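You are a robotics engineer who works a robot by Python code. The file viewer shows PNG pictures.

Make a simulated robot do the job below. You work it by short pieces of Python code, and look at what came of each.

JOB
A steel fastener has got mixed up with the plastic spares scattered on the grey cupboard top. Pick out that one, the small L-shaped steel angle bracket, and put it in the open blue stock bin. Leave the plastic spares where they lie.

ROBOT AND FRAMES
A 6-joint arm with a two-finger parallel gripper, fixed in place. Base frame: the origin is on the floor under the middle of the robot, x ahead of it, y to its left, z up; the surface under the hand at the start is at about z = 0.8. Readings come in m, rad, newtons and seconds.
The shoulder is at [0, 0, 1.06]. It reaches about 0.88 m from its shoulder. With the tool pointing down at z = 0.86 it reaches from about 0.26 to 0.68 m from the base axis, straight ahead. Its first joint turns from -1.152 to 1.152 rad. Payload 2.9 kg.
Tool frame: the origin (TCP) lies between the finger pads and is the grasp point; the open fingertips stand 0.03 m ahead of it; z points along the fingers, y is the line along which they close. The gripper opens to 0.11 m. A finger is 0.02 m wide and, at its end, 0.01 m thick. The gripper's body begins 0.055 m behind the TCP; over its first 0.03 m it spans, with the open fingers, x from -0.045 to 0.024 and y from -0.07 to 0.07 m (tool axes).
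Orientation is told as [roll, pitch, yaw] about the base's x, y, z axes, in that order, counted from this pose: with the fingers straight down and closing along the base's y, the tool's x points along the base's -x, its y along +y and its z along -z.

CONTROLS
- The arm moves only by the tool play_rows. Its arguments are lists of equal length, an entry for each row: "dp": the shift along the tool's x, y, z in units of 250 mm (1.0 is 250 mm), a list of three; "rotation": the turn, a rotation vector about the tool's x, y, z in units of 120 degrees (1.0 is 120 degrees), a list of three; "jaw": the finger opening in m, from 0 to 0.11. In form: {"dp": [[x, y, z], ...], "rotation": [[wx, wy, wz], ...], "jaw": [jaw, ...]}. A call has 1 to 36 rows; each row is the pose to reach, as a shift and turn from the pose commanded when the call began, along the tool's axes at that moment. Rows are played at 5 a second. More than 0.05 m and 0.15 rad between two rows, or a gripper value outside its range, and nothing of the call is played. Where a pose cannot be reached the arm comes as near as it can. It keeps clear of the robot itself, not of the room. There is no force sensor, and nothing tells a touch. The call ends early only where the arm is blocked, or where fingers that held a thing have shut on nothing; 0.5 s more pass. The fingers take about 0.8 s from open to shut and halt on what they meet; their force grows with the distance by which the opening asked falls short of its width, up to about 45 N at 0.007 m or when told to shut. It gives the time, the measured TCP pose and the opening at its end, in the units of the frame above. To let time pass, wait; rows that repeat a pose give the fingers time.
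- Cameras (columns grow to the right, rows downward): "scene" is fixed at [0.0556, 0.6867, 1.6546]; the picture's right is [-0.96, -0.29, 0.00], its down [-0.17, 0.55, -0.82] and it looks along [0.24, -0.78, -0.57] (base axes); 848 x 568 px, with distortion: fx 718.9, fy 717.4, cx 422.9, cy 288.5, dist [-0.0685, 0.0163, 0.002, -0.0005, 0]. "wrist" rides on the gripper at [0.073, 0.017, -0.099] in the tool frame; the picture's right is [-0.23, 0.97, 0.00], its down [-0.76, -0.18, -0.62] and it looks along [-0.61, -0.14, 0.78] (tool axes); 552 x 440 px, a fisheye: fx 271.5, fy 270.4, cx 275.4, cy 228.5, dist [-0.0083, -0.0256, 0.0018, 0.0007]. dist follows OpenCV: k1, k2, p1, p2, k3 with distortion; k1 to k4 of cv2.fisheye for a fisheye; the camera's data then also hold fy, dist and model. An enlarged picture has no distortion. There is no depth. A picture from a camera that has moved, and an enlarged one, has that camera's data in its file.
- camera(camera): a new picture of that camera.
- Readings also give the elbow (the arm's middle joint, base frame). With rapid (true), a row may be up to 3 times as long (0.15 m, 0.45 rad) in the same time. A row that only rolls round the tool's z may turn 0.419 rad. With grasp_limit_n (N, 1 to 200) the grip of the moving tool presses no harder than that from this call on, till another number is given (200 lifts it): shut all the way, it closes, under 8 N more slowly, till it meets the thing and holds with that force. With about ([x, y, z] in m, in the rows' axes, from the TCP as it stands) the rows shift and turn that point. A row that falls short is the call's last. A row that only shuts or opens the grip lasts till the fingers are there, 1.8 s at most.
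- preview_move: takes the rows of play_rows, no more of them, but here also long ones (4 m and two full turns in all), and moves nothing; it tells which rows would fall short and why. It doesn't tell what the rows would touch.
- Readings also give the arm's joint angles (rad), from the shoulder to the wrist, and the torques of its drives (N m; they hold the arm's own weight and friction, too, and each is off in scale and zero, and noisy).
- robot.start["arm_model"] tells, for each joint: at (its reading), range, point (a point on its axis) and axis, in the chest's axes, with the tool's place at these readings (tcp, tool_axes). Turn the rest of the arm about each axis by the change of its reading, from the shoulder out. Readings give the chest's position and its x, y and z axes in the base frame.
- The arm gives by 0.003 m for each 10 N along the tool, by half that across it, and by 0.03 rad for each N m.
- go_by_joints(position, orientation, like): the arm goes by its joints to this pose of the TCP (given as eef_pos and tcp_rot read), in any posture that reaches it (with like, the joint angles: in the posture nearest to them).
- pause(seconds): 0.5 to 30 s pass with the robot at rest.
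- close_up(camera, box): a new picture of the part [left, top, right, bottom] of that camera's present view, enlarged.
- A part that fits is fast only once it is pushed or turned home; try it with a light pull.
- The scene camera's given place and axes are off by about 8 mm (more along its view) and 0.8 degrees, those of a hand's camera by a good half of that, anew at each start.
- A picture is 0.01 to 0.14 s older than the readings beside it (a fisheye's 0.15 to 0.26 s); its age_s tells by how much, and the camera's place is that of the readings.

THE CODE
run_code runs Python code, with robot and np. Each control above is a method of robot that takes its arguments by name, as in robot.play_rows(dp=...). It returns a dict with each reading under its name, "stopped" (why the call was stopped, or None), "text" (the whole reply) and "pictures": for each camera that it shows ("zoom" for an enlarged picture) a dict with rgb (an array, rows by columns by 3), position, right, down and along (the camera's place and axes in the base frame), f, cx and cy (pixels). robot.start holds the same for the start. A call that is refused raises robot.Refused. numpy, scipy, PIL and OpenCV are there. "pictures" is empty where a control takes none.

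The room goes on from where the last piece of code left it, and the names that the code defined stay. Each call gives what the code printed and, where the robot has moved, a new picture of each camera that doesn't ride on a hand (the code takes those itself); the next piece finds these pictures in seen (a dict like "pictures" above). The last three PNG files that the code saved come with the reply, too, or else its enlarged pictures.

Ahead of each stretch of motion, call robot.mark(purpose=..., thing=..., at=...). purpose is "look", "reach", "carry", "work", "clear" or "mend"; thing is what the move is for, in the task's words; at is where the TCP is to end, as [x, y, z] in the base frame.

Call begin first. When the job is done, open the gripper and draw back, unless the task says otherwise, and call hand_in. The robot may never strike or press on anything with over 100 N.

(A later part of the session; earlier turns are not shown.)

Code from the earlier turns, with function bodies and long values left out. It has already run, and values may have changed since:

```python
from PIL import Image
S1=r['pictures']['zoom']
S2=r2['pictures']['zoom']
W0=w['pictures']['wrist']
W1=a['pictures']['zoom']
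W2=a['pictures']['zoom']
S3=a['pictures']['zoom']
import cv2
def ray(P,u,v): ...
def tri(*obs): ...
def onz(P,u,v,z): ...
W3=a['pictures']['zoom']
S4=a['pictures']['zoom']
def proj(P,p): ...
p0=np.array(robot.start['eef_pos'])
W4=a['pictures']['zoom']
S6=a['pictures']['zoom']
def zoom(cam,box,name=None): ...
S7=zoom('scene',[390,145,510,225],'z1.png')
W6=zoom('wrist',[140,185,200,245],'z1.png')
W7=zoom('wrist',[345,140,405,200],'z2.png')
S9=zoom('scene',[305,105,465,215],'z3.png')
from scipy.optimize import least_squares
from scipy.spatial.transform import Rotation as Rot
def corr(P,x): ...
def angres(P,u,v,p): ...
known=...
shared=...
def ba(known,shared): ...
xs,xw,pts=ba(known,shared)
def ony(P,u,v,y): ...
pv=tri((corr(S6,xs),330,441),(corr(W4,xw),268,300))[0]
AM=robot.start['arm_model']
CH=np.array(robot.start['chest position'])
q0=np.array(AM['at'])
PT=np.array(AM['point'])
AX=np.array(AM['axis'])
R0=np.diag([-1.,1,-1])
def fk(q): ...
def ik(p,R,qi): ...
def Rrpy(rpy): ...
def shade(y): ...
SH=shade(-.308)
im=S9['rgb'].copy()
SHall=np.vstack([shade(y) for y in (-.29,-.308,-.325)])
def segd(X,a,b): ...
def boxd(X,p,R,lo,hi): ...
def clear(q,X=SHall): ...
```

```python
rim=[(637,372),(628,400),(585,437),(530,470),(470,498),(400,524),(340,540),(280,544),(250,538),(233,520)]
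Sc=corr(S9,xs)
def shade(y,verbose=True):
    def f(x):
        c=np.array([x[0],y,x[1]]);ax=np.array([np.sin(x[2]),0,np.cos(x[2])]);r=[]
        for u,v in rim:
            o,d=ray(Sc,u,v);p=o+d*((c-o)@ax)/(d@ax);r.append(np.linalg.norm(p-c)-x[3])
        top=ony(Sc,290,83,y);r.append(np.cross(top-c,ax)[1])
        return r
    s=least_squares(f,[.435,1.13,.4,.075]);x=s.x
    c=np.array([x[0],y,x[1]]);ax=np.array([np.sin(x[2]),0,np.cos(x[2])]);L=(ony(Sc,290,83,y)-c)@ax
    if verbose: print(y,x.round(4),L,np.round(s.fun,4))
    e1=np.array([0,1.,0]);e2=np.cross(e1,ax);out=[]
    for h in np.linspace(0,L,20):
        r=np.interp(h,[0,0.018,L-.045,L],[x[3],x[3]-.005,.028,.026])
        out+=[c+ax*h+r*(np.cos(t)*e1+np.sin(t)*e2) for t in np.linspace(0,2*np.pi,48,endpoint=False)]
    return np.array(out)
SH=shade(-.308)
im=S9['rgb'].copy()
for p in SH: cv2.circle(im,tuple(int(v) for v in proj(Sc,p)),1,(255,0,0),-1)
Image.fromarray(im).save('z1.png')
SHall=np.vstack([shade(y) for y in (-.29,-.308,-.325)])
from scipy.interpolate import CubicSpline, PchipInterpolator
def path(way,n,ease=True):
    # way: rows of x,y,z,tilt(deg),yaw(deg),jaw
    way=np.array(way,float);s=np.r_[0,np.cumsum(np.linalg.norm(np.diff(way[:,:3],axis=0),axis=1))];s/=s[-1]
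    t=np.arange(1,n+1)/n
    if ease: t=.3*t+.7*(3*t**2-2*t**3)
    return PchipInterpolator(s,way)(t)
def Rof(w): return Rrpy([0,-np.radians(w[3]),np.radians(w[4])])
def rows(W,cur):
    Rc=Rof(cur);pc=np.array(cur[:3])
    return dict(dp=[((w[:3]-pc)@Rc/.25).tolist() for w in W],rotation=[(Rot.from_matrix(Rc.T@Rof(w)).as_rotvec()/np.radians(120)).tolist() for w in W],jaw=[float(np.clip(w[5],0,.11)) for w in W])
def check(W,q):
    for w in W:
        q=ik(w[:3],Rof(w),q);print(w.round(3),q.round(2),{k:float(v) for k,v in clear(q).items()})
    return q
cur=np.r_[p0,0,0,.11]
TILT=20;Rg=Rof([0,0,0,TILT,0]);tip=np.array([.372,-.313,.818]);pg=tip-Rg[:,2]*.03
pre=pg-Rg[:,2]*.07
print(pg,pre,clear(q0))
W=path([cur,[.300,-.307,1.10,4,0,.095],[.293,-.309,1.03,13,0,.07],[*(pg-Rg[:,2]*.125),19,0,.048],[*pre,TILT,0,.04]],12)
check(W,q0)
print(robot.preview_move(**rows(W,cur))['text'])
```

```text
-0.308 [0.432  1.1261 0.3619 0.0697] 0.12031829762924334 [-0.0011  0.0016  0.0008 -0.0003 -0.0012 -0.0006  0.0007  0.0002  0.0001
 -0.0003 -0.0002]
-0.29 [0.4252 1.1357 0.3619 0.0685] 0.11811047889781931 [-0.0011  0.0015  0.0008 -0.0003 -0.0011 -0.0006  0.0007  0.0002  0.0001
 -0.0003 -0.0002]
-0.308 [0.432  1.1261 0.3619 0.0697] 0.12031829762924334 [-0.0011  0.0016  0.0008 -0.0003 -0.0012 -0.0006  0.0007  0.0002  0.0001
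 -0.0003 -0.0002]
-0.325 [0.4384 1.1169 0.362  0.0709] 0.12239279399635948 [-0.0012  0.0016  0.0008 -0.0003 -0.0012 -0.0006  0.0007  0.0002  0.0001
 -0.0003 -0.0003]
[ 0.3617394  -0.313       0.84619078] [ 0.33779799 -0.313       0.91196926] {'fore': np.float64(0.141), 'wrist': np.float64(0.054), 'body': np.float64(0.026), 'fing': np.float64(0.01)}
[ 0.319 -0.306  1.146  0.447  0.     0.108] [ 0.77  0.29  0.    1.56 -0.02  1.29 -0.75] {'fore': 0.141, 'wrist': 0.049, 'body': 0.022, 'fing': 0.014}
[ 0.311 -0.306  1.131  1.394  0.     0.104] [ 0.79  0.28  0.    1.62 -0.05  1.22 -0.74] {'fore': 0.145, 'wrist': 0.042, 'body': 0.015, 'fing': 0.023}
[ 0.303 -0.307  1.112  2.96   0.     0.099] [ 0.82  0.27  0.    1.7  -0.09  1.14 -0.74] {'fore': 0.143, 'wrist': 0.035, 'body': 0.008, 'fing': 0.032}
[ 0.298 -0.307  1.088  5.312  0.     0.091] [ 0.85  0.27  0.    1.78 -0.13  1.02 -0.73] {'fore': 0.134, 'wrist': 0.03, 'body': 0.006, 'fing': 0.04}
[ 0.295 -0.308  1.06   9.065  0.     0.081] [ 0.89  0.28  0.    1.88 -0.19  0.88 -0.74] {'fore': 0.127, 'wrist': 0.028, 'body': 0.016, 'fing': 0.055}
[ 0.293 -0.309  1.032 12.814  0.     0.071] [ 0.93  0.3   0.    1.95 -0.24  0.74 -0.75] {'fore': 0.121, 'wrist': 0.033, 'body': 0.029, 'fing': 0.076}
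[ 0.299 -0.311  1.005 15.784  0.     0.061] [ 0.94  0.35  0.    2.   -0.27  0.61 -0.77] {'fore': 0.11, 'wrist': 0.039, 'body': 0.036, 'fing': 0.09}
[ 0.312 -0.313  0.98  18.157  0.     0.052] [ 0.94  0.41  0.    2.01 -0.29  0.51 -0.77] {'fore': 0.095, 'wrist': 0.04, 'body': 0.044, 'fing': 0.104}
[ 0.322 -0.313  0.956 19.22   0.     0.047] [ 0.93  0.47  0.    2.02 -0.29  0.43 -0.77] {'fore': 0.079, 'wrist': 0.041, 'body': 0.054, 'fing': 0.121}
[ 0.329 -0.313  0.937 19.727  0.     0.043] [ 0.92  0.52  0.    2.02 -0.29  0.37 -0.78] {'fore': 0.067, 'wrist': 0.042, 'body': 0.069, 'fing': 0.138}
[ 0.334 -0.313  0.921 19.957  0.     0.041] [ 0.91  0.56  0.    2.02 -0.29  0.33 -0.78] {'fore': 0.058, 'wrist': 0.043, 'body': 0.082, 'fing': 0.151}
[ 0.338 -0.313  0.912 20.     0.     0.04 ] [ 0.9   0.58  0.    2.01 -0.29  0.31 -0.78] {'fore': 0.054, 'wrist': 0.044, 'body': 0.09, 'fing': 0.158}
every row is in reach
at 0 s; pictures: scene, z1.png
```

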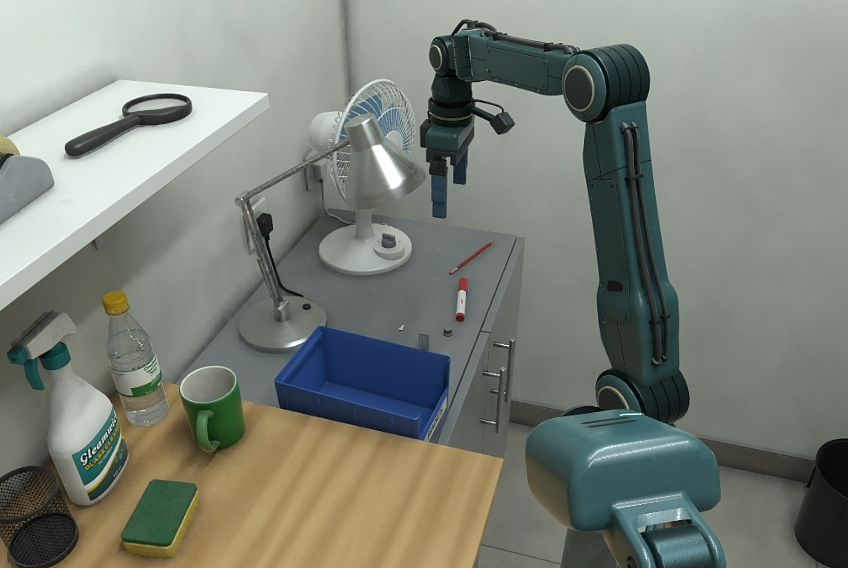

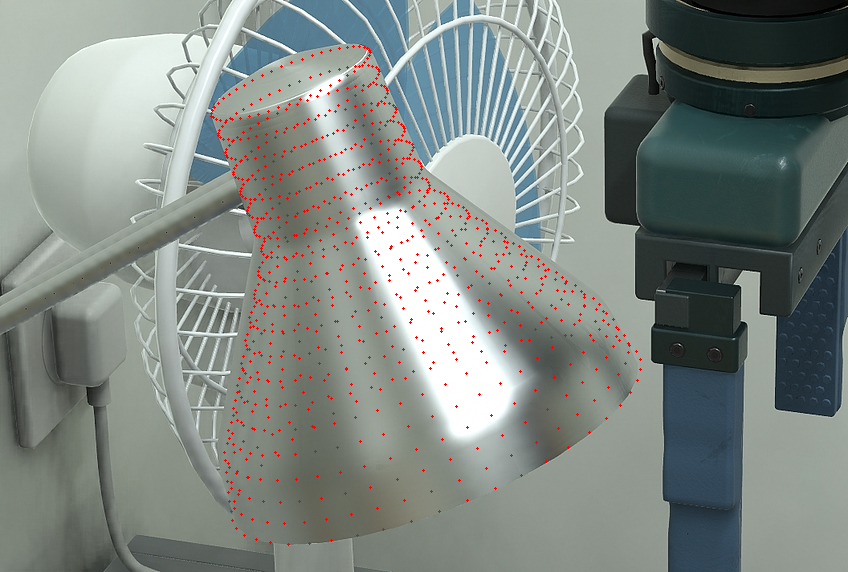

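```python
clear.__defaults__=(SHall,)
W=path([cur,[.288,-.307,1.11,5,0,.095],[.283,-.309,1.045,13,0,.07],[*(pg-Rg[:,2]*.125),19.5,0,.048],[*pre,TILT,0,.04]],12)
print(clear(q0))
check(W,q0)
print(robot.preview_move(**rows(W,cur))['text'])
```

```text
{'fore': np.float64(0.145), 'wrist': np.float64(0.057), 'body': np.float64(0.029), 'fing': np.float64(0.026)}
[ 0.315 -0.306  1.147  0.763  0.     0.108] [ 0.78  0.28  0.    1.57 -0.03  1.29 -0.75] {'fore': 0.151, 'wrist': 0.057, 'body': 0.029, 'fing': 0.034}
[ 0.302 -0.306  1.135  2.143  0.     0.104] [ 0.82  0.25  0.    1.65 -0.08  1.22 -0.74] {'fore': 0.161, 'wrist': 0.058, 'body': 0.031, 'fing': 0.048}
[ 0.29  -0.307  1.117  4.178  0.     0.098] [ 0.86  0.23  0.    1.73 -0.13  1.13 -0.74] {'fore': 0.162, 'wrist': 0.059, 'body': 0.032, 'fing': 0.062}
[ 0.286 -0.307  1.093  7.071  0.     0.089] [ 0.89  0.23  0.    1.82 -0.18  1.01 -0.74] {'fore': 0.157, 'wrist': 0.055, 'body': 0.036, 'fing': 0.071}
[ 0.283 -0.308  1.064 10.862  0.     0.077] [ 0.93  0.25  0.    1.91 -0.23  0.86 -0.75] {'fore': 0.151, 'wrist': 0.055, 'body': 0.047, 'fing': 0.086}
[ 0.284 -0.309  1.035 14.011  0.     0.067] [ 0.96  0.28  0.    1.98 -0.27  0.72 -0.77] {'fore': 0.142, 'wrist': 0.061, 'body': 0.058, 'fing': 0.103}
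[ 0.295 -0.311  1.008 16.773  0.     0.059] [ 0.96  0.34  0.    2.01 -0.29  0.6  -0.77] {'fore': 0.126, 'wrist': 0.064, 'body': 0.062, 'fing': 0.113}
[ 0.31  -0.313  0.982 18.8    0.     0.052] [ 0.95  0.4   0.    2.02 -0.3   0.5  -0.77] {'fore': 0.108, 'wrist': 0.062, 'body': 0.066, 'fing': 0.125}
[ 0.321 -0.313  0.958 19.587  0.     0.047] [ 0.93  0.46  0.    2.02 -0.3   0.43 -0.78] {'fore': 0.092, 'wrist': 0.062, 'body': 0.075, 'fing': 0.141}
[ 0.329 -0.313  0.938 19.858  0.     0.043] [ 0.92  0.52  0.    2.02 -0.29  0.37 -0.78] {'fore': 0.081, 'wrist': 0.062, 'body': 0.089, 'fing': 0.157}
[ 0.334 -0.313  0.922 19.978  0.     0.041] [ 0.91  0.56  0.    2.02 -0.29  0.33 -0.78] {'fore': 0.074, 'wrist': 0.064, 'body': 0.102, 'fing': 0.17}
[ 0.338 -0.313  0.912 20.     0.     0.04 ] [ 0.9   0.58  0.    2.01 -0.29  0.31 -0.78] {'fore': 0.07, 'wrist': 0.065, 'body': 0.11, 'fing': 0.178}
every row is in reach
at 0 s; pictures: scene
```

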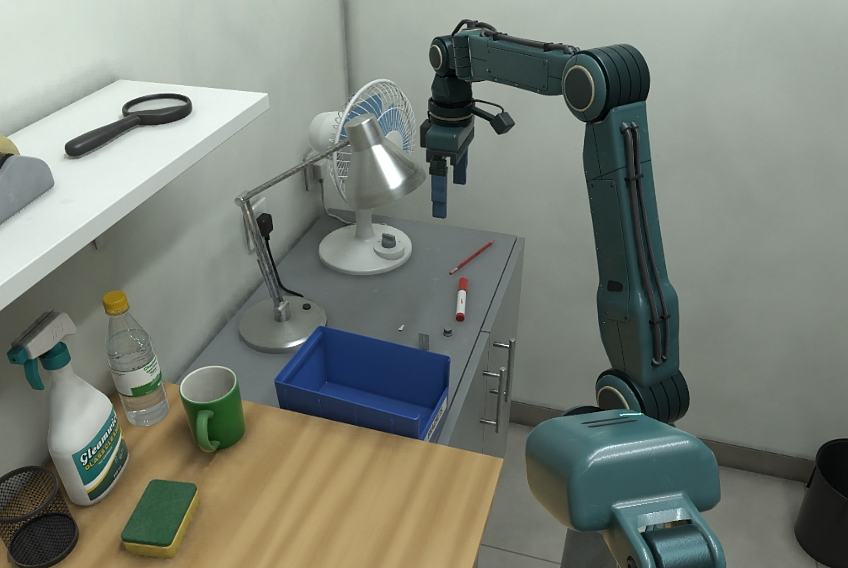

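```python
robot.mark(purpose='reach',thing='small L-shaped steel angle bracket',at=pre.tolist())
r=robot.play_rows(**rows(W,cur));print(r['text']);cur=W[-1].copy()
w=robot.camera(camera='wrist');WB=w['pictures']['wrist'];p1=np.array(w['eef_pos']) if 'eef_pos' in w else np.array(r['eef_pos']);R1=Rrpy(r['tcp_rot'])
Image.fromarray(WB['rgb']).resize((1104,880),Image.LANCZOS).save('z1.png')
c=proj(corr(WB,xw),[.372,-.305,.815]);print(c)
WB1=zoom('wrist',[int(c[0]-45),int(c[1]-45),int(c[0]+45),int(c[1]+45)],'z2.png')
SB1=zoom('scene',[370,270,505,360],'z3.png')
for n in ('top+x','top-x','bot-x'): print(n,proj(corr(WB1,xw),pts[n]))
```

```text
time_s: 2.9
eef_pos: [0.3386, -0.3113, 0.9111]
tcp_rot: [0.001, -0.349, 0.002]
gripper_width: 0.0401
joint angles: [0.902, 0.583, 0.0, 2.016, -0.288, 0.311, -0.784]
joint torques: [-0.8, -9.13, 0.67, -4.19, -0.36, -0.34, 0.11]
elbow: [0.1426, -0.1768, 1.3513]
joints allow a turn about the tool's z of: [3.665, -2.094]
chest position: [-0.0004, -0.0005, 1.0601]
chest axes: [[1.0, 0.0, 0.0], [0.0, 1.0, 0.0], [0.0, 0.0, 1.0]]
[278.8 139.6]
top+x [250.7 467.1]
top-x [216.5 361.7]
bot-x [194.7 173.9]
at 3 s; pictures: scene, z1.png, z2.png, z3.png
```

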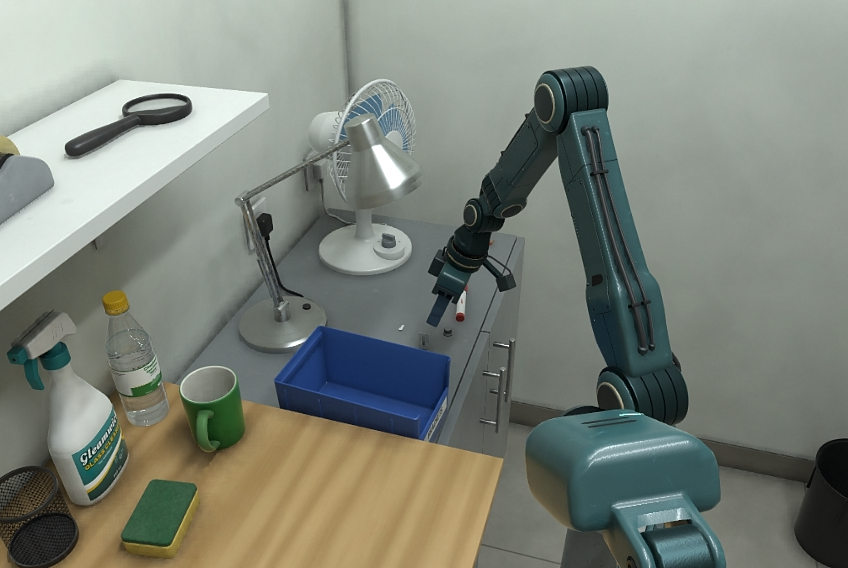

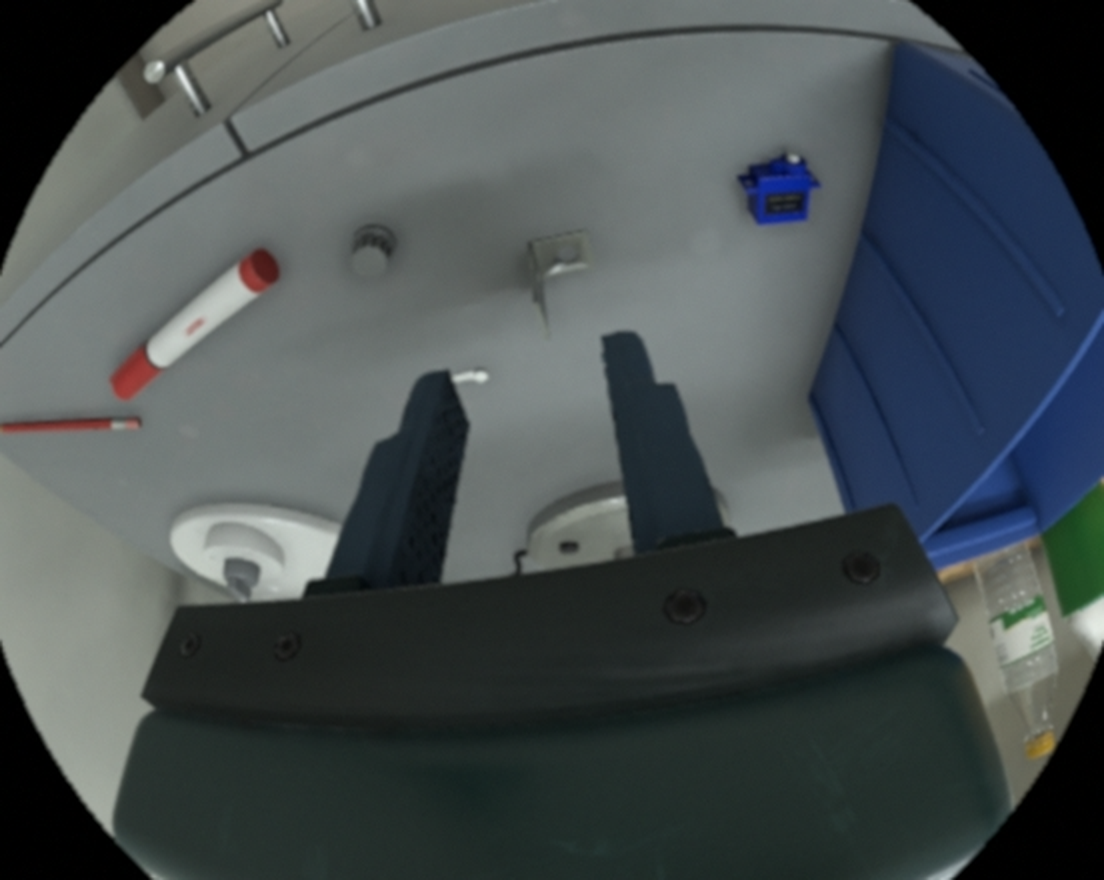

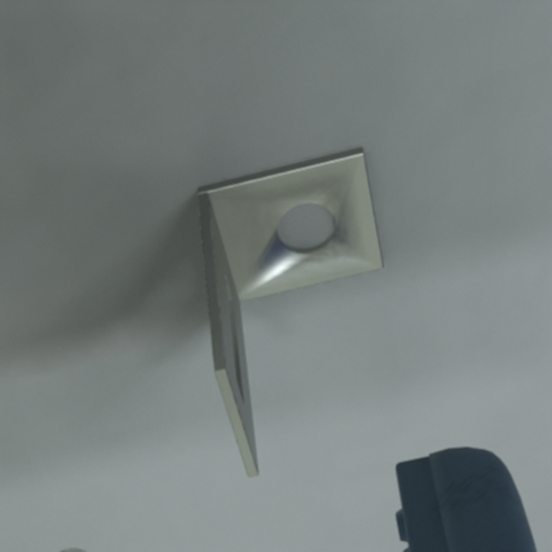

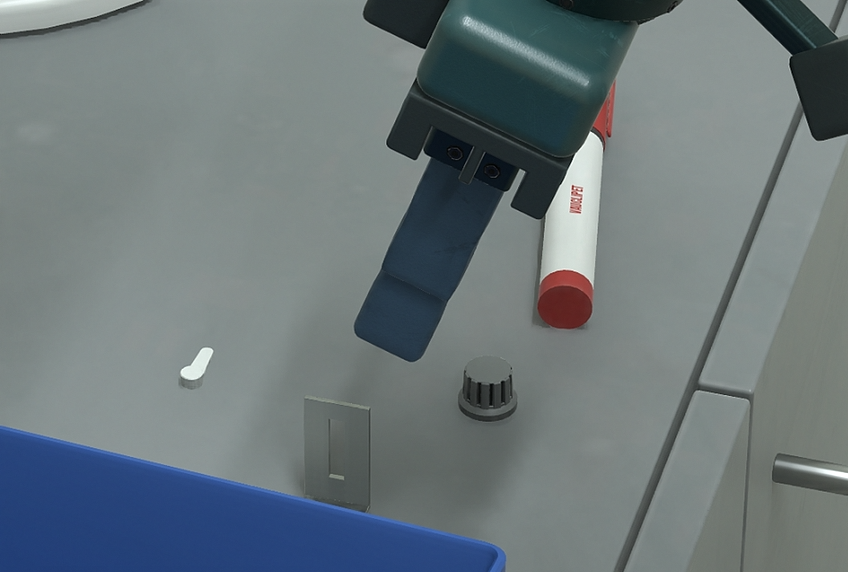

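```python
shared['top+x'].append(('w',WB1,253,475));shared['top-x'].append(('w',WB1,220,371));shared['bot-x'].append(('w',WB1,198,188))
shared['toe-x']=[('w',W2,331,222),('w',WB1,363,154)];shared['toe+x']=[('w',W2,350,319),('w',WB1,382,267)]
shared['knob'].append(('w',WB,184.5,130.5));shared['horn'].append(('w',WB,240.5,188));shared['button'].append(('w',WB,284.5,274))
known+= [('s',SB1,352,333,p1+R1@[-.01,.029,.03],.001),('s',SB1,416,365,p1+R1@[.01,.029,.03],.001),('w',WB1,396,464,p1+R1@[.01,.02,.03],.003)]
xs,xw,pts=ba(known,shared)
print('rim br',onz(corr(S4,xs),250,79,pts['bin_fr'][2]))
```

```text
cost 10.709635022978684 scene [-0.0002 -0.0034  0.0039  0.0083 -0.01    0.0015] wrist [ 0.0051  0.0004  0.002  -0.006   0.0015  0.0006]
top+x [ 0.3823 -0.3124  0.8364] [0.001  0.0005 0.001 ]
top-x [ 0.3626 -0.3123  0.8368] [0.001  0.0005 0.0011]
bot-x [ 0.363  -0.313   0.7988] [0.0011 0.0005 0.0014]
knob [ 0.3423 -0.3706  0.8124] [0.0012 0.0013 0.0017]
horn [ 0.4331 -0.3552  0.802 ] [0.0013 0.0011 0.0015]
button [ 0.6268 -0.3482  0.8211] [0.0024 0.0014 0.0022]
bin_fr [ 0.2816 -0.1619  0.9226] [0.0012 0.0018 0.0019]
bin_fl [ 0.2881 -0.0174  0.9219] [0.0015 0.0021 0.0023]
bin_bl [ 0.5225 -0.0315  0.9221] [0.0021 0.0023 0.0025]
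pencil [ 0.3312 -0.7239  0.8097] [0.0038 0.0155 0.0109]
eraser [ 0.3935 -0.5732  0.8006] [0.003  0.0073 0.0063]
doorgap [ 0.2847 -0.4035  0.7944] [0.0014 0.0035 0.0033]
toe-x [ 0.3627 -0.2896  0.8009] [0.0015 0.0005 0.002 ]
toe+x [ 0.3822 -0.2896  0.8008] [0.0015 0.0005 0.0018]
[-0.  -0.7  0.5  0.9 -1.1  0.2  1.7  0.1  0.4 -1.2  0.3  0.1  0.3  0.2
 -0.7 -1.1  1.  -0.5  0.7 -0.3 -0.1  0.   0.1 -0.2 -0.3  0.4 -0.1  0.2
 -0.  -0.4 -0.1 -0.2 -2.4  2.  -0.1 -0.1  0.1 -0.  -0.  -0.1  0.5  0.1
  0.1  0.6  0.  -0.1  0.5  0.8  0.  -0.2 -0.1  0.6 -0.4 -0.1 -0.4 -0.6
  0.2 -0.  -0.  -0.1 -0.1 -0.   0.2 -0.2 -0.4 -0.5  0.1 -0.4 -0.2 -0.1
 -0.3 -0.1 -0.1 -1.3  0.2  0.1 -0.1  1.1 -0.1 -0.1 -0.  -0.5  0.2  0.
  0.4  0.3 -0.1 -0.  -0.1 -0.2  0.   0.   0.   0.  -0.2  0.   0.1 -0.
  0.1 -0.  -0.1  0. ]
rim br [ 0.5138 -0.1767  0.9226]
at 3 s; pictures: none, as the robot has not moved
```

```python
cur[:3]=p1
tip=np.array([.375,-.3124,.818]);pg=tip-Rg[:,2]*.03
W=path([cur,[*pg,TILT,0,.024]],6)
print(clear(ik(pg,Rg,np.array(r['joint angles']))))
robot.mark(purpose='reach',thing='small L-shaped steel angle bracket',at=pg.tolist())
r=robot.play_rows(**rows(W,cur));print(r['text']);cur=W[-1].copy()
WC1=zoom('wrist',[200,110,330,240],'z1.png')
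SC1=zoom('scene',[370,280,490,360],'z2.png')
```

```text
{'fore': np.float64(0.058), 'wrist': np.float64(0.086), 'body': np.float64(0.162), 'fing': np.float64(0.23)}
time_s: 4.4
eef_pos: [0.3626, -0.3137, 0.8467]
tcp_rot: [0.003, -0.347, 0.003]
gripper_width: 0.0239
joint angles: [0.855, 0.759, 0.0, 1.951, -0.267, 0.192, -0.773]
joint torques: [-0.89, -10.15, 0.78, -3.12, -0.4, -0.41, 0.12]
elbow: [0.1777, -0.2079, 1.3048]
joints allow a turn about the tool's z of: [3.665, -2.094]
chest position: [-0.0004, -0.0005, 1.0601]
chest axes: [[1.0, 0.0, 0.0], [0.0, 1.0, 0.0], [0.0, 0.0, 1.0]]
at 4 s; pictures: scene, z1.png, z2.png
```

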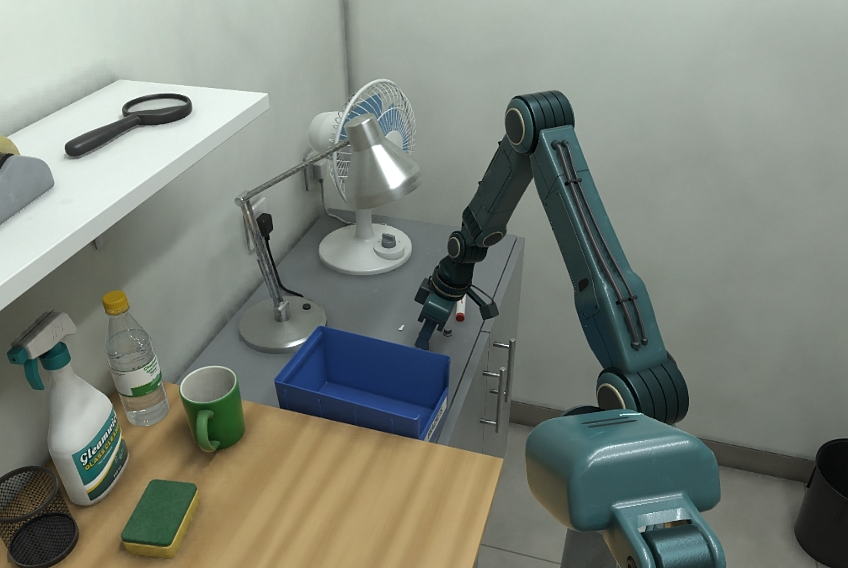

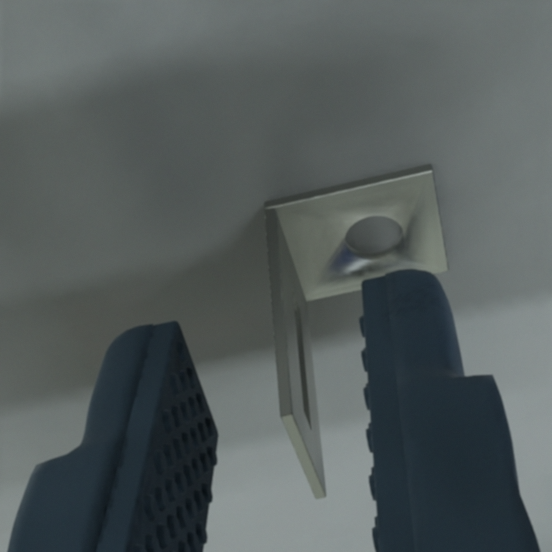

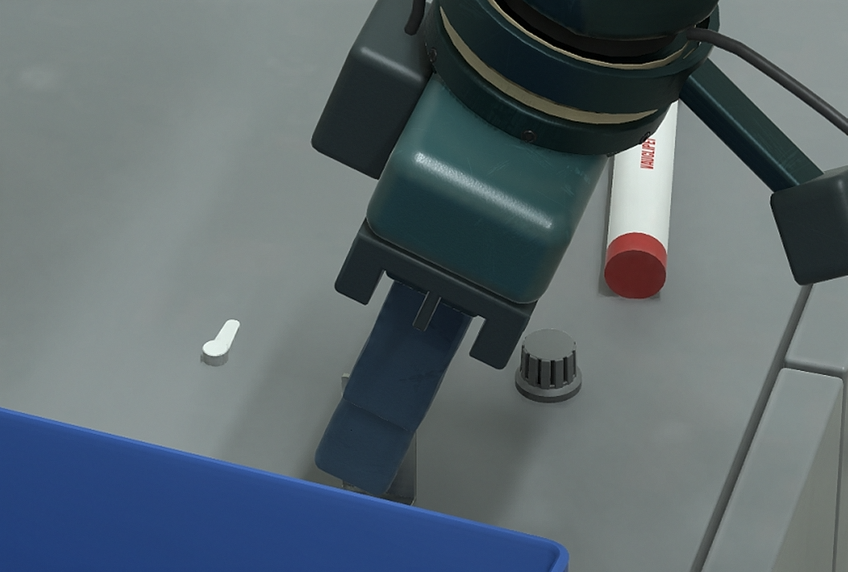

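```python
robot.mark(purpose='reach',thing='small L-shaped steel angle bracket',at=pg.tolist())
r=robot.play_rows(dp=[[0,0,0]],rotation=[[0,0,0]],jaw=[0.0],grasp_limit_n=25);print(r['text']);cur[5]=0
WC2=zoom('wrist',[200,110,330,240],'z1.png')
SC2=zoom('scene',[370,280,490,360],'z2.png')
bc=np.array([[.2816,-.1619],[.2881,-.0174],[.5225,-.0315],[.5138,-.1767]]);print(bc.mean(0))
W=path([cur,[.352,-.310,.89,20,0,0],[.332,-.275,.96,20,-.5,0],[.335,-.21,1.003,20,-1.5,0],[.36,-.145,1.008,20,-2.5,0],[.395,-.103,.995,20,-3,0],[.405,-.098,.965,20,-3.3,0]],16)
check(W,np.array(r['joint angles']))
print(robot.preview_move(**rows(W,cur))['text'])
```

```text
time_s: 5.8
eef_pos: [0.3624, -0.3134, 0.8464]
tcp_rot: [0.003, -0.347, 0.001]
gripper_width: 0.0002
joint angles: [0.855, 0.761, 0.0, 1.953, -0.267, 0.192, -0.773]
joint torques: [-0.73, -9.76, 0.79, -4.08, -0.45, -0.31, 0.09]
elbow: [0.1777, -0.2079, 1.3048]
joints allow a turn about the tool's z of: [3.665, -2.094]
chest position: [-0.0004, -0.0005, 1.0601]
chest axes: [[1.0, 0.0, 0.0], [0.0, 1.0, 0.0], [0.0, 0.0, 1.0]]
[ 0.4015   -0.096875]
[ 0.362 -0.312  0.856 20.     0.     0.   ] [ 0.85  0.74  0.    1.96 -0.27  0.2  -0.77] {'fore': 0.058, 'wrist': 0.081, 'body': 0.154, 'fing': 0.222}
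[ 0.358 -0.312  0.87  20.     0.     0.   ] [ 0.86  0.7   0.    1.97 -0.27  0.23 -0.77] {'fore': 0.058, 'wrist': 0.073, 'body': 0.142, 'fing': 0.21}
[ 0.352 -0.31   0.888 20.     0.     0.   ] [ 0.87  0.65  0.    1.99 -0.27  0.26 -0.76] {'fore': 0.058, 'wrist': 0.065, 'body': 0.127, 'fing': 0.195}
[ 0.346 -0.305  0.91  20.    -0.051  0.   ] [ 0.87  0.59  0.    2.02 -0.28  0.3  -0.76] {'fore': 0.062, 'wrist': 0.059, 'body': 0.109, 'fing': 0.177}
[ 0.337 -0.294  0.933 20.    -0.216  0.   ] [ 0.87  0.51  0.    2.06 -0.28  0.33 -0.74] {'fore': 0.072, 'wrist': 0.055, 'body': 0.09, 'fing': 0.158}
[ 0.332 -0.278  0.956 20.    -0.454  0.   ] [ 0.85  0.43  0.    2.1  -0.28  0.37 -0.71] {'fore': 0.083, 'wrist': 0.052, 'body': 0.071, 'fing': 0.138}
[ 0.332 -0.258  0.977 20.    -0.757  0.   ] [ 0.81  0.36  0.    2.13 -0.27  0.4  -0.66] {'fore': 0.094, 'wrist': 0.048, 'body': 0.054, 'fing': 0.119}
[ 0.334 -0.231  0.996 20.    -1.172  0.   ] [ 0.76  0.28  0.    2.17 -0.25  0.42 -0.6 ] {'fore': 0.109, 'wrist': 0.047, 'body': 0.043, 'fing': 0.103}
[ 0.336 -0.203  1.004 20.    -1.602  0.   ] [ 0.69  0.23  0.    2.21 -0.23  0.41 -0.53] {'fore': 0.121, 'wrist': 0.054, 'body': 0.04, 'fing': 0.097}
[ 0.345 -0.175  1.007 20.    -2.055  0.   ] [ 0.59  0.2   0.    2.24 -0.2   0.4  -0.45] {'fore': 0.128, 'wrist': 0.062, 'body': 0.036, 'fing': 0.097}
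[ 0.358 -0.149  1.008 20.    -2.447  0.   ] [ 0.5   0.19  0.    2.24 -0.16  0.39 -0.37] {'fore': 0.134, 'wrist': 0.071, 'body': 0.036, 'fing': 0.096}
[ 0.373 -0.126  1.006 20.    -2.705  0.   ] [ 0.4   0.21  0.    2.23 -0.13  0.37 -0.29] {'fore': 0.137, 'wrist': 0.081, 'body': 0.043, 'fing': 0.097}
[ 0.389 -0.108  0.999 20.    -2.897  0.   ] [ 0.33  0.24  0.    2.21 -0.1   0.36 -0.23] {'fore': 0.137, 'wrist': 0.09, 'body': 0.053, 'fing': 0.103}
[ 0.398 -0.101  0.991 20.    -3.069  0.   ] [ 0.3   0.27  0.    2.2  -0.09  0.33 -0.2 ] {'fore': 0.133, 'wrist': 0.095, 'body': 0.059, 'fing': 0.11}
[ 0.403 -0.099  0.976 20.    -3.208  0.   ] [ 0.29  0.31  0.    2.2  -0.08  0.29 -0.2 ] {'fore': 0.127, 'wrist': 0.097, 'body': 0.067, 'fing': 0.121}
[ 0.405 -0.098  0.965 20.    -3.3    0.   ] [ 0.28  0.34  0.    2.21 -0.08  0.25 -0.19] {'fore': 0.122, 'wrist': 0.099, 'body': 0.073, 'fing': 0.131}
every row is in reach
at 6 s; pictures: scene, z1.png, z2.png
```

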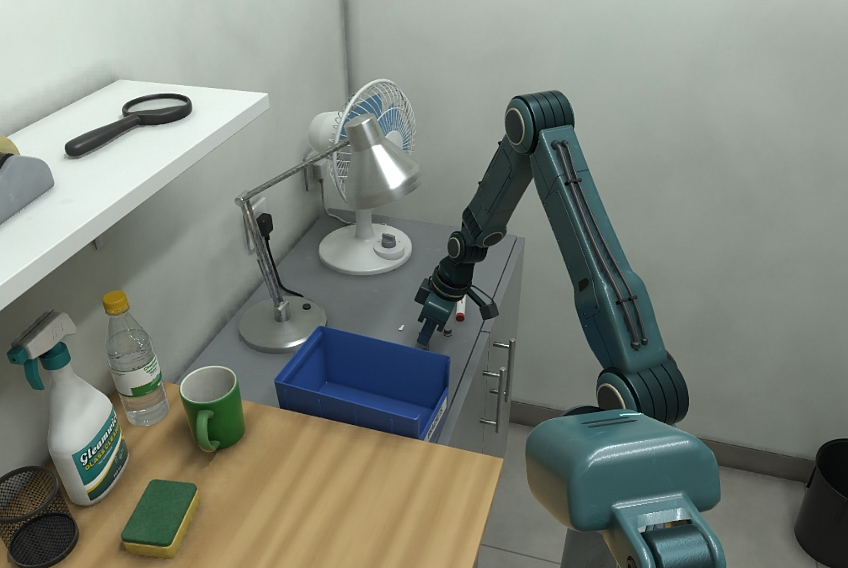

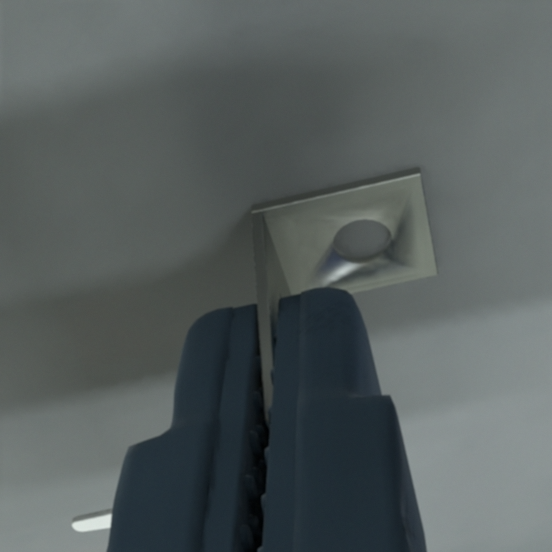

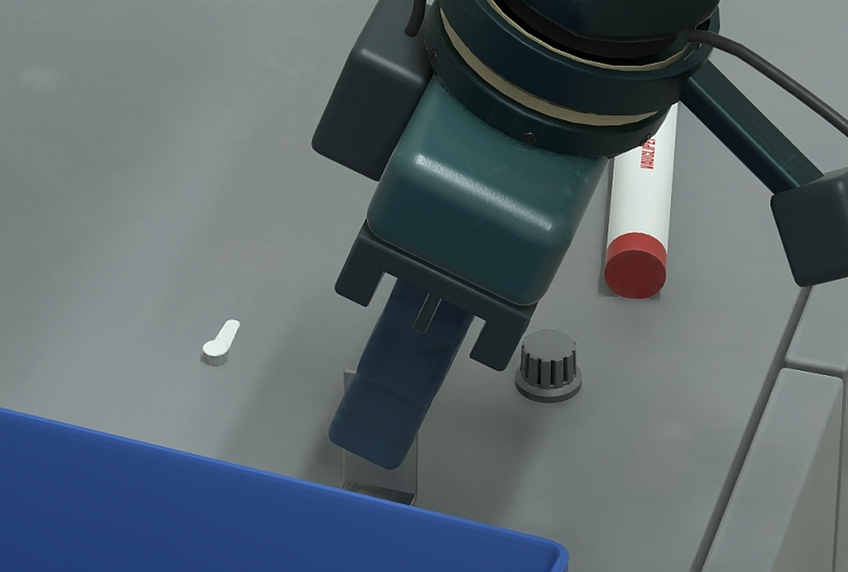

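```python
cur[:3]=(cur[:3]+np.array(r['eef_pos']))/2
W=path([cur,[.352,-.310,.89,20,0,0],[.331,-.275,.96,20,-.5,0],[.334,-.21,1.003,20,-1.5,0],[.36,-.143,1.008,20,-2.5,0],[.40,-.103,.995,20,-3.2,0],[.412,-.0975,.965,20,-3.5,0]],17)
robot.mark(purpose='carry',thing='small L-shaped steel angle bracket',at=W[-1,:3].tolist())
r=robot.play_rows(**rows(W,cur));print(r['text']);cur=W[-1].copy()
WD=robot.camera(camera='wrist')['pictures']['wrist'];p2=np.array(r['eef_pos']);R2=Rrpy(r['tcp_rot'])
im=cv2.resize(WD['rgb'],None,fx=2,fy=2,interpolation=cv2.INTER_CUBIC)
for i in range(4):
    for t in np.linspace(0,1,25):
        p=np.r_[bc[i]*(1-t)+bc[(i+1)%4]*t,.9223]
        if (p-WD['position'])@WD['along']>0.02: cv2.circle(im,tuple(int(2*v+.5) for v in proj(corr(WD,xw),p)),2,(255,0,0),-1)
Image.fromarray(im).save('z1.png')
WD1=zoom('wrist',[200,110,330,240],'z2.png')
SD1=zoom('scene',[240,240,520,450],'z3.png')
```

```text
time_s: 9.6
eef_pos: [0.4112, -0.0981, 0.9649]
tcp_rot: [0.002, -0.352, -0.06]
gripper_width: 0.0002
joint angles: [0.281, 0.353, 0.0, 2.189, -0.08, 0.258, -0.188]
joint torques: [-0.27, -7.38, 0.57, -4.72, -0.29, -0.49, 0.05]
elbow: [0.1477, -0.0422, 1.3946]
joints allow a turn about the tool's z of: [3.142, -2.793]
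chest position: [-0.0004, -0.0005, 1.0601]
chest axes: [[1.0, 0.0, 0.0], [0.0, 1.0, 0.0], [0.0, 0.0, 1.0]]
at 10 s; pictures: scene, z1.png, z2.png, z3.png
```

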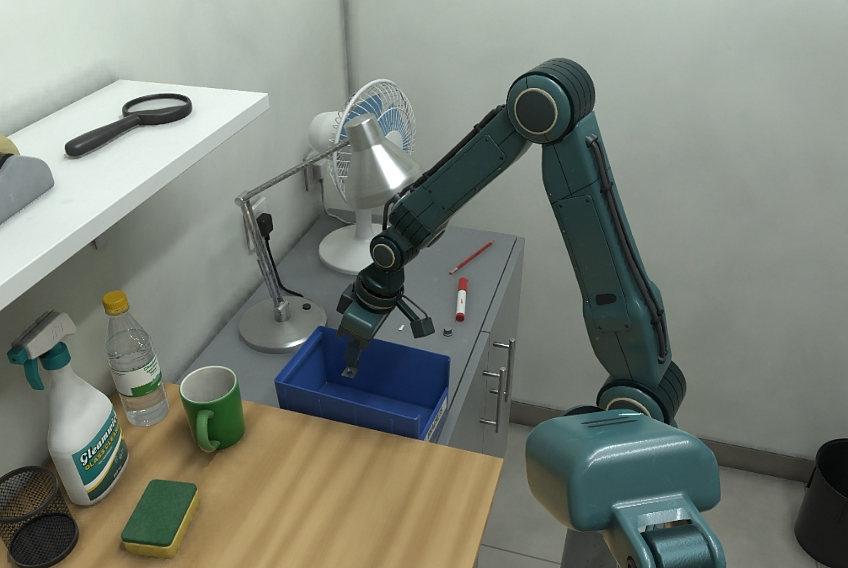

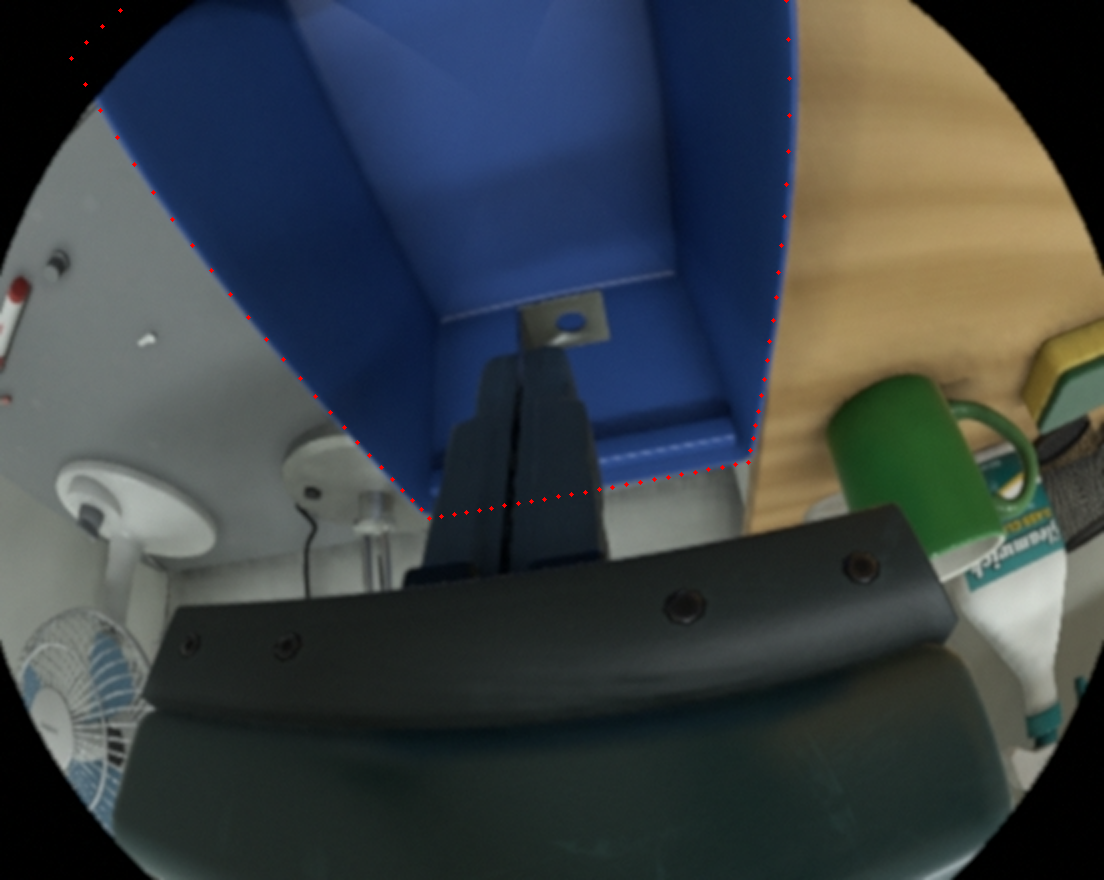

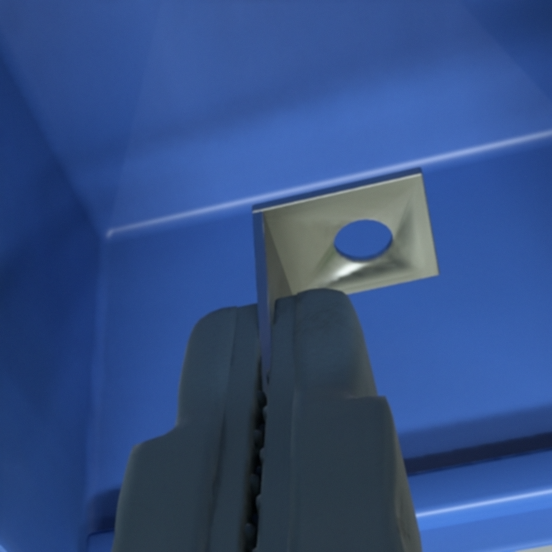

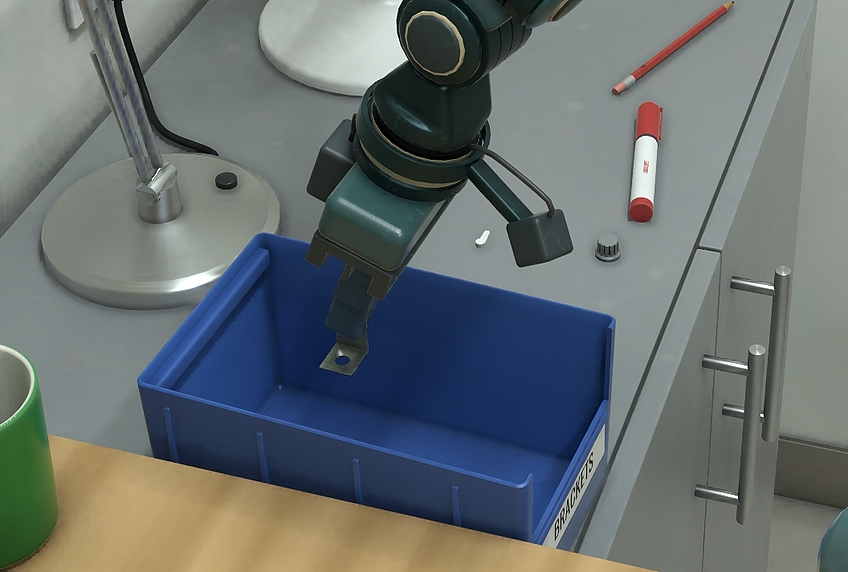

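```python
print('floor corner',tri((corr(S4,xs),279,295),(corr(WD1,xw),109,234)))
RIM=np.array([np.r_[bc[i]*(1-t)+bc[(i+1)%4]*t,z] for i in range(4) for t in np.linspace(0,1,80) for z in np.linspace(.8,.9225,25)])
pl=np.array([.42,-.098,.850]);Rp=Rof(cur)
print('body',boxd(RIM,pl,Rp,np.array([-.047,-.054,-.115]),np.array([.026,.054,-.053])),'camera centre',np.linalg.norm(RIM-(pl+Rp@[.082,.019,-.11]),axis=1).min())
W=path([cur,[*pl,20,-3.5,0]],9)
print(robot.preview_move(**rows(W,cur))['text'])
```

```text
floor corner (array([ 0.5079, -0.1705,  0.8018]), [0.0001, 0.0001])
body 0.018441499539214333 camera centre 0.02123124533840654
every row is in reach
at 10 s; pictures: scene
```

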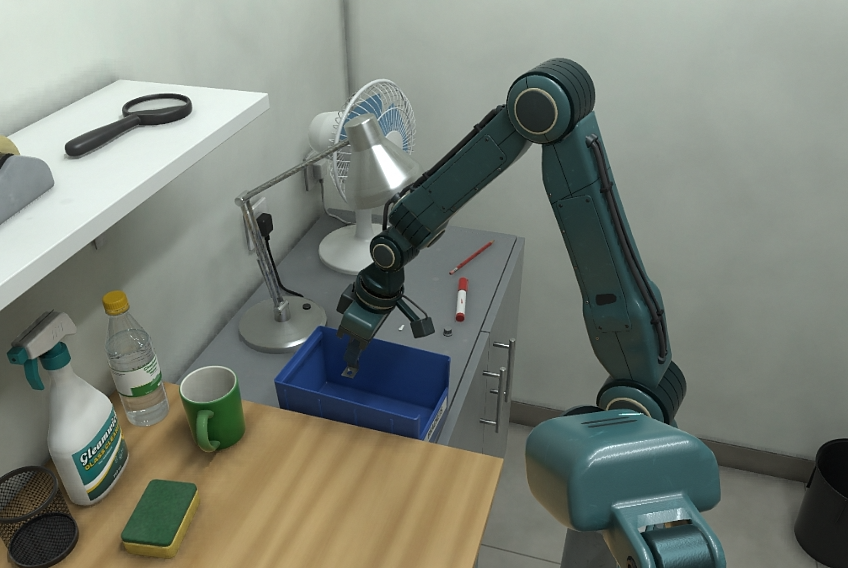

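```python
pl=np.array([.432,-.0986,.8502])
W=path([cur,[*pl,20,-3.5,0]],9)
robot.mark(purpose='carry',thing='small L-shaped steel angle bracket',at=pl.tolist())
r=robot.play_rows(**rows(W,cur));print(r['text']);cur=W[-1].copy()
WE1=zoom('wrist',[200,110,330,240],'z1.png')
SE1=zoom('scene',[240,240,520,450],'z2.png')
```

```text
time_s: 11.8
eef_pos: [0.4297, -0.0994, 0.8519]
tcp_rot: [0.002, -0.354, -0.06]
gripper_width: 0.0002
joint angles: [0.271, 0.674, 0.0, 2.159, -0.073, -0.037, -0.201]
joint torques: [-0.71, -8.89, 0.59, -3.2, -0.26, -0.35, 0.12]
elbow: [0.2432, -0.066, 1.3326]
joints allow a turn about the tool's z of: [3.142, -2.793]
chest position: [-0.0004, -0.0005, 1.0601]
chest axes: [[1.0, 0.0, 0.0], [0.0, 1.0, 0.0], [0.0, 0.0, 1.0]]
at 12 s; pictures: scene, z1.png, z2.png
```

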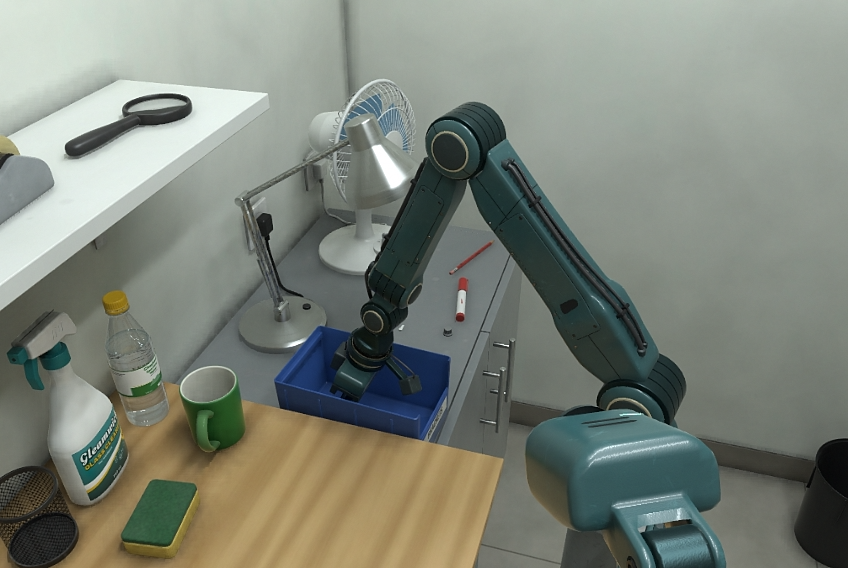

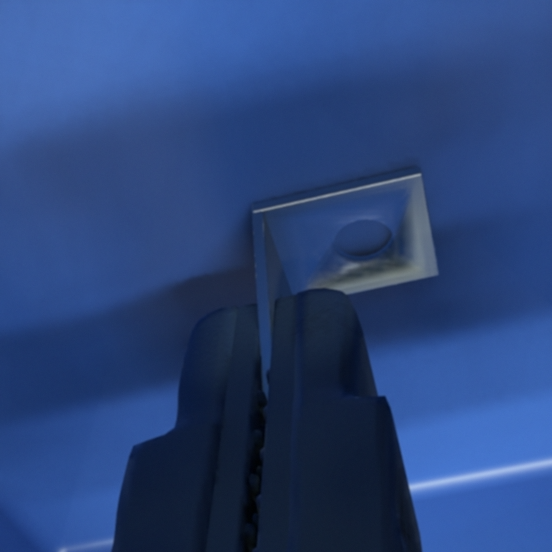

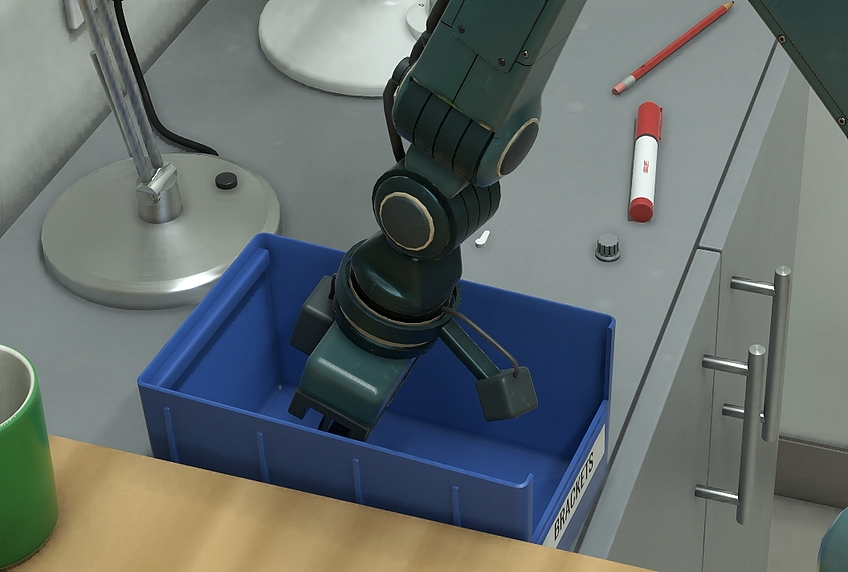

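```python
low=cur.copy();low[2]-=.0015
op=low.copy();op[5]=.03
end=np.array([.365,-.094,1.04])
W=np.vstack([low,op,path([op,[.424,-.098,.90,20,-3.5,.03],[.40,-.0965,.975,20,-3.5,.045],[*end,20,-3.5,.08]],10)])
check(W[[1,5,8,-1]],np.array(r['joint angles']))
pv_=robot.preview_move(**rows(W,cur))['text'];print(pv_)
assert 'every row is in reach' in pv_
robot.mark(purpose='clear',thing='small L-shaped steel angle bracket',at=end.tolist())
r=robot.play_rows(**rows(W,cur));print(r['text']);cur=W[-1].copy()
WF=robot.camera(camera='wrist')['pictures']['wrist']
Image.fromarray(WF['rgb']).resize((1104,880),Image.LANCZOS).save('z1.png')
c=proj(corr(WF,xw),[.44,-.09,.815])
WF1=zoom('wrist',[int(c[0]-60),int(c[1]-60),int(c[0]+60),int(c[1]+60)],'z2.png')
SF=zoom('scene',[220,190,560,450],'z3.png')
```

```text
[ 0.432 -0.099  0.849 20.    -3.5    0.03 ] [ 0.26  0.68  0.    2.15 -0.07 -0.04 -0.19] {'fore': 0.097, 'wrist': 0.127, 'body': 0.164, 'fing': 0.227}
[ 0.419 -0.098  0.922 20.    -3.5    0.032] [ 0.27  0.47  0.    2.19 -0.07  0.14 -0.19] {'fore': 0.104, 'wrist': 0.101, 'body': 0.103, 'fing': 0.165}
[ 0.39  -0.096  0.997 20.    -3.5    0.054] [ 0.29  0.24  0.    2.22 -0.08  0.34 -0.19] {'fore': 0.145, 'wrist': 0.102, 'body': 0.064, 'fing': 0.11}
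[ 0.365 -0.094  1.04  20.    -3.5    0.08 ] [ 0.31  0.09  0.    2.24 -0.1   0.47 -0.19] {'fore': 0.18, 'wrist': 0.109, 'body': 0.067, 'fing': 0.093}
every row is in reach
time_s: 15.0
eef_pos: [0.3648, -0.0933, 1.0398]
tcp_rot: [-0.002, -0.353, -0.06]
gripper_width: 0.0801
joint angles: [0.316, 0.089, 0.0, 2.241, -0.096, 0.468, -0.197]
joint torques: [-0.77, -5.06, 0.68, -6.21, -0.25, -0.4, 0.05]
elbow: [0.0554, -0.0197, 1.4223]
joints allow a turn about the tool's z of: [3.142, -2.793]
chest position: [-0.0004, -0.0005, 1.0601]
chest axes: [[1.0, 0.0, 0.0], [0.0, 1.0, 0.0], [0.0, 0.0, 1.0]]
at 15 s; pictures: scene, z1.png, z2.png, z3.png
```

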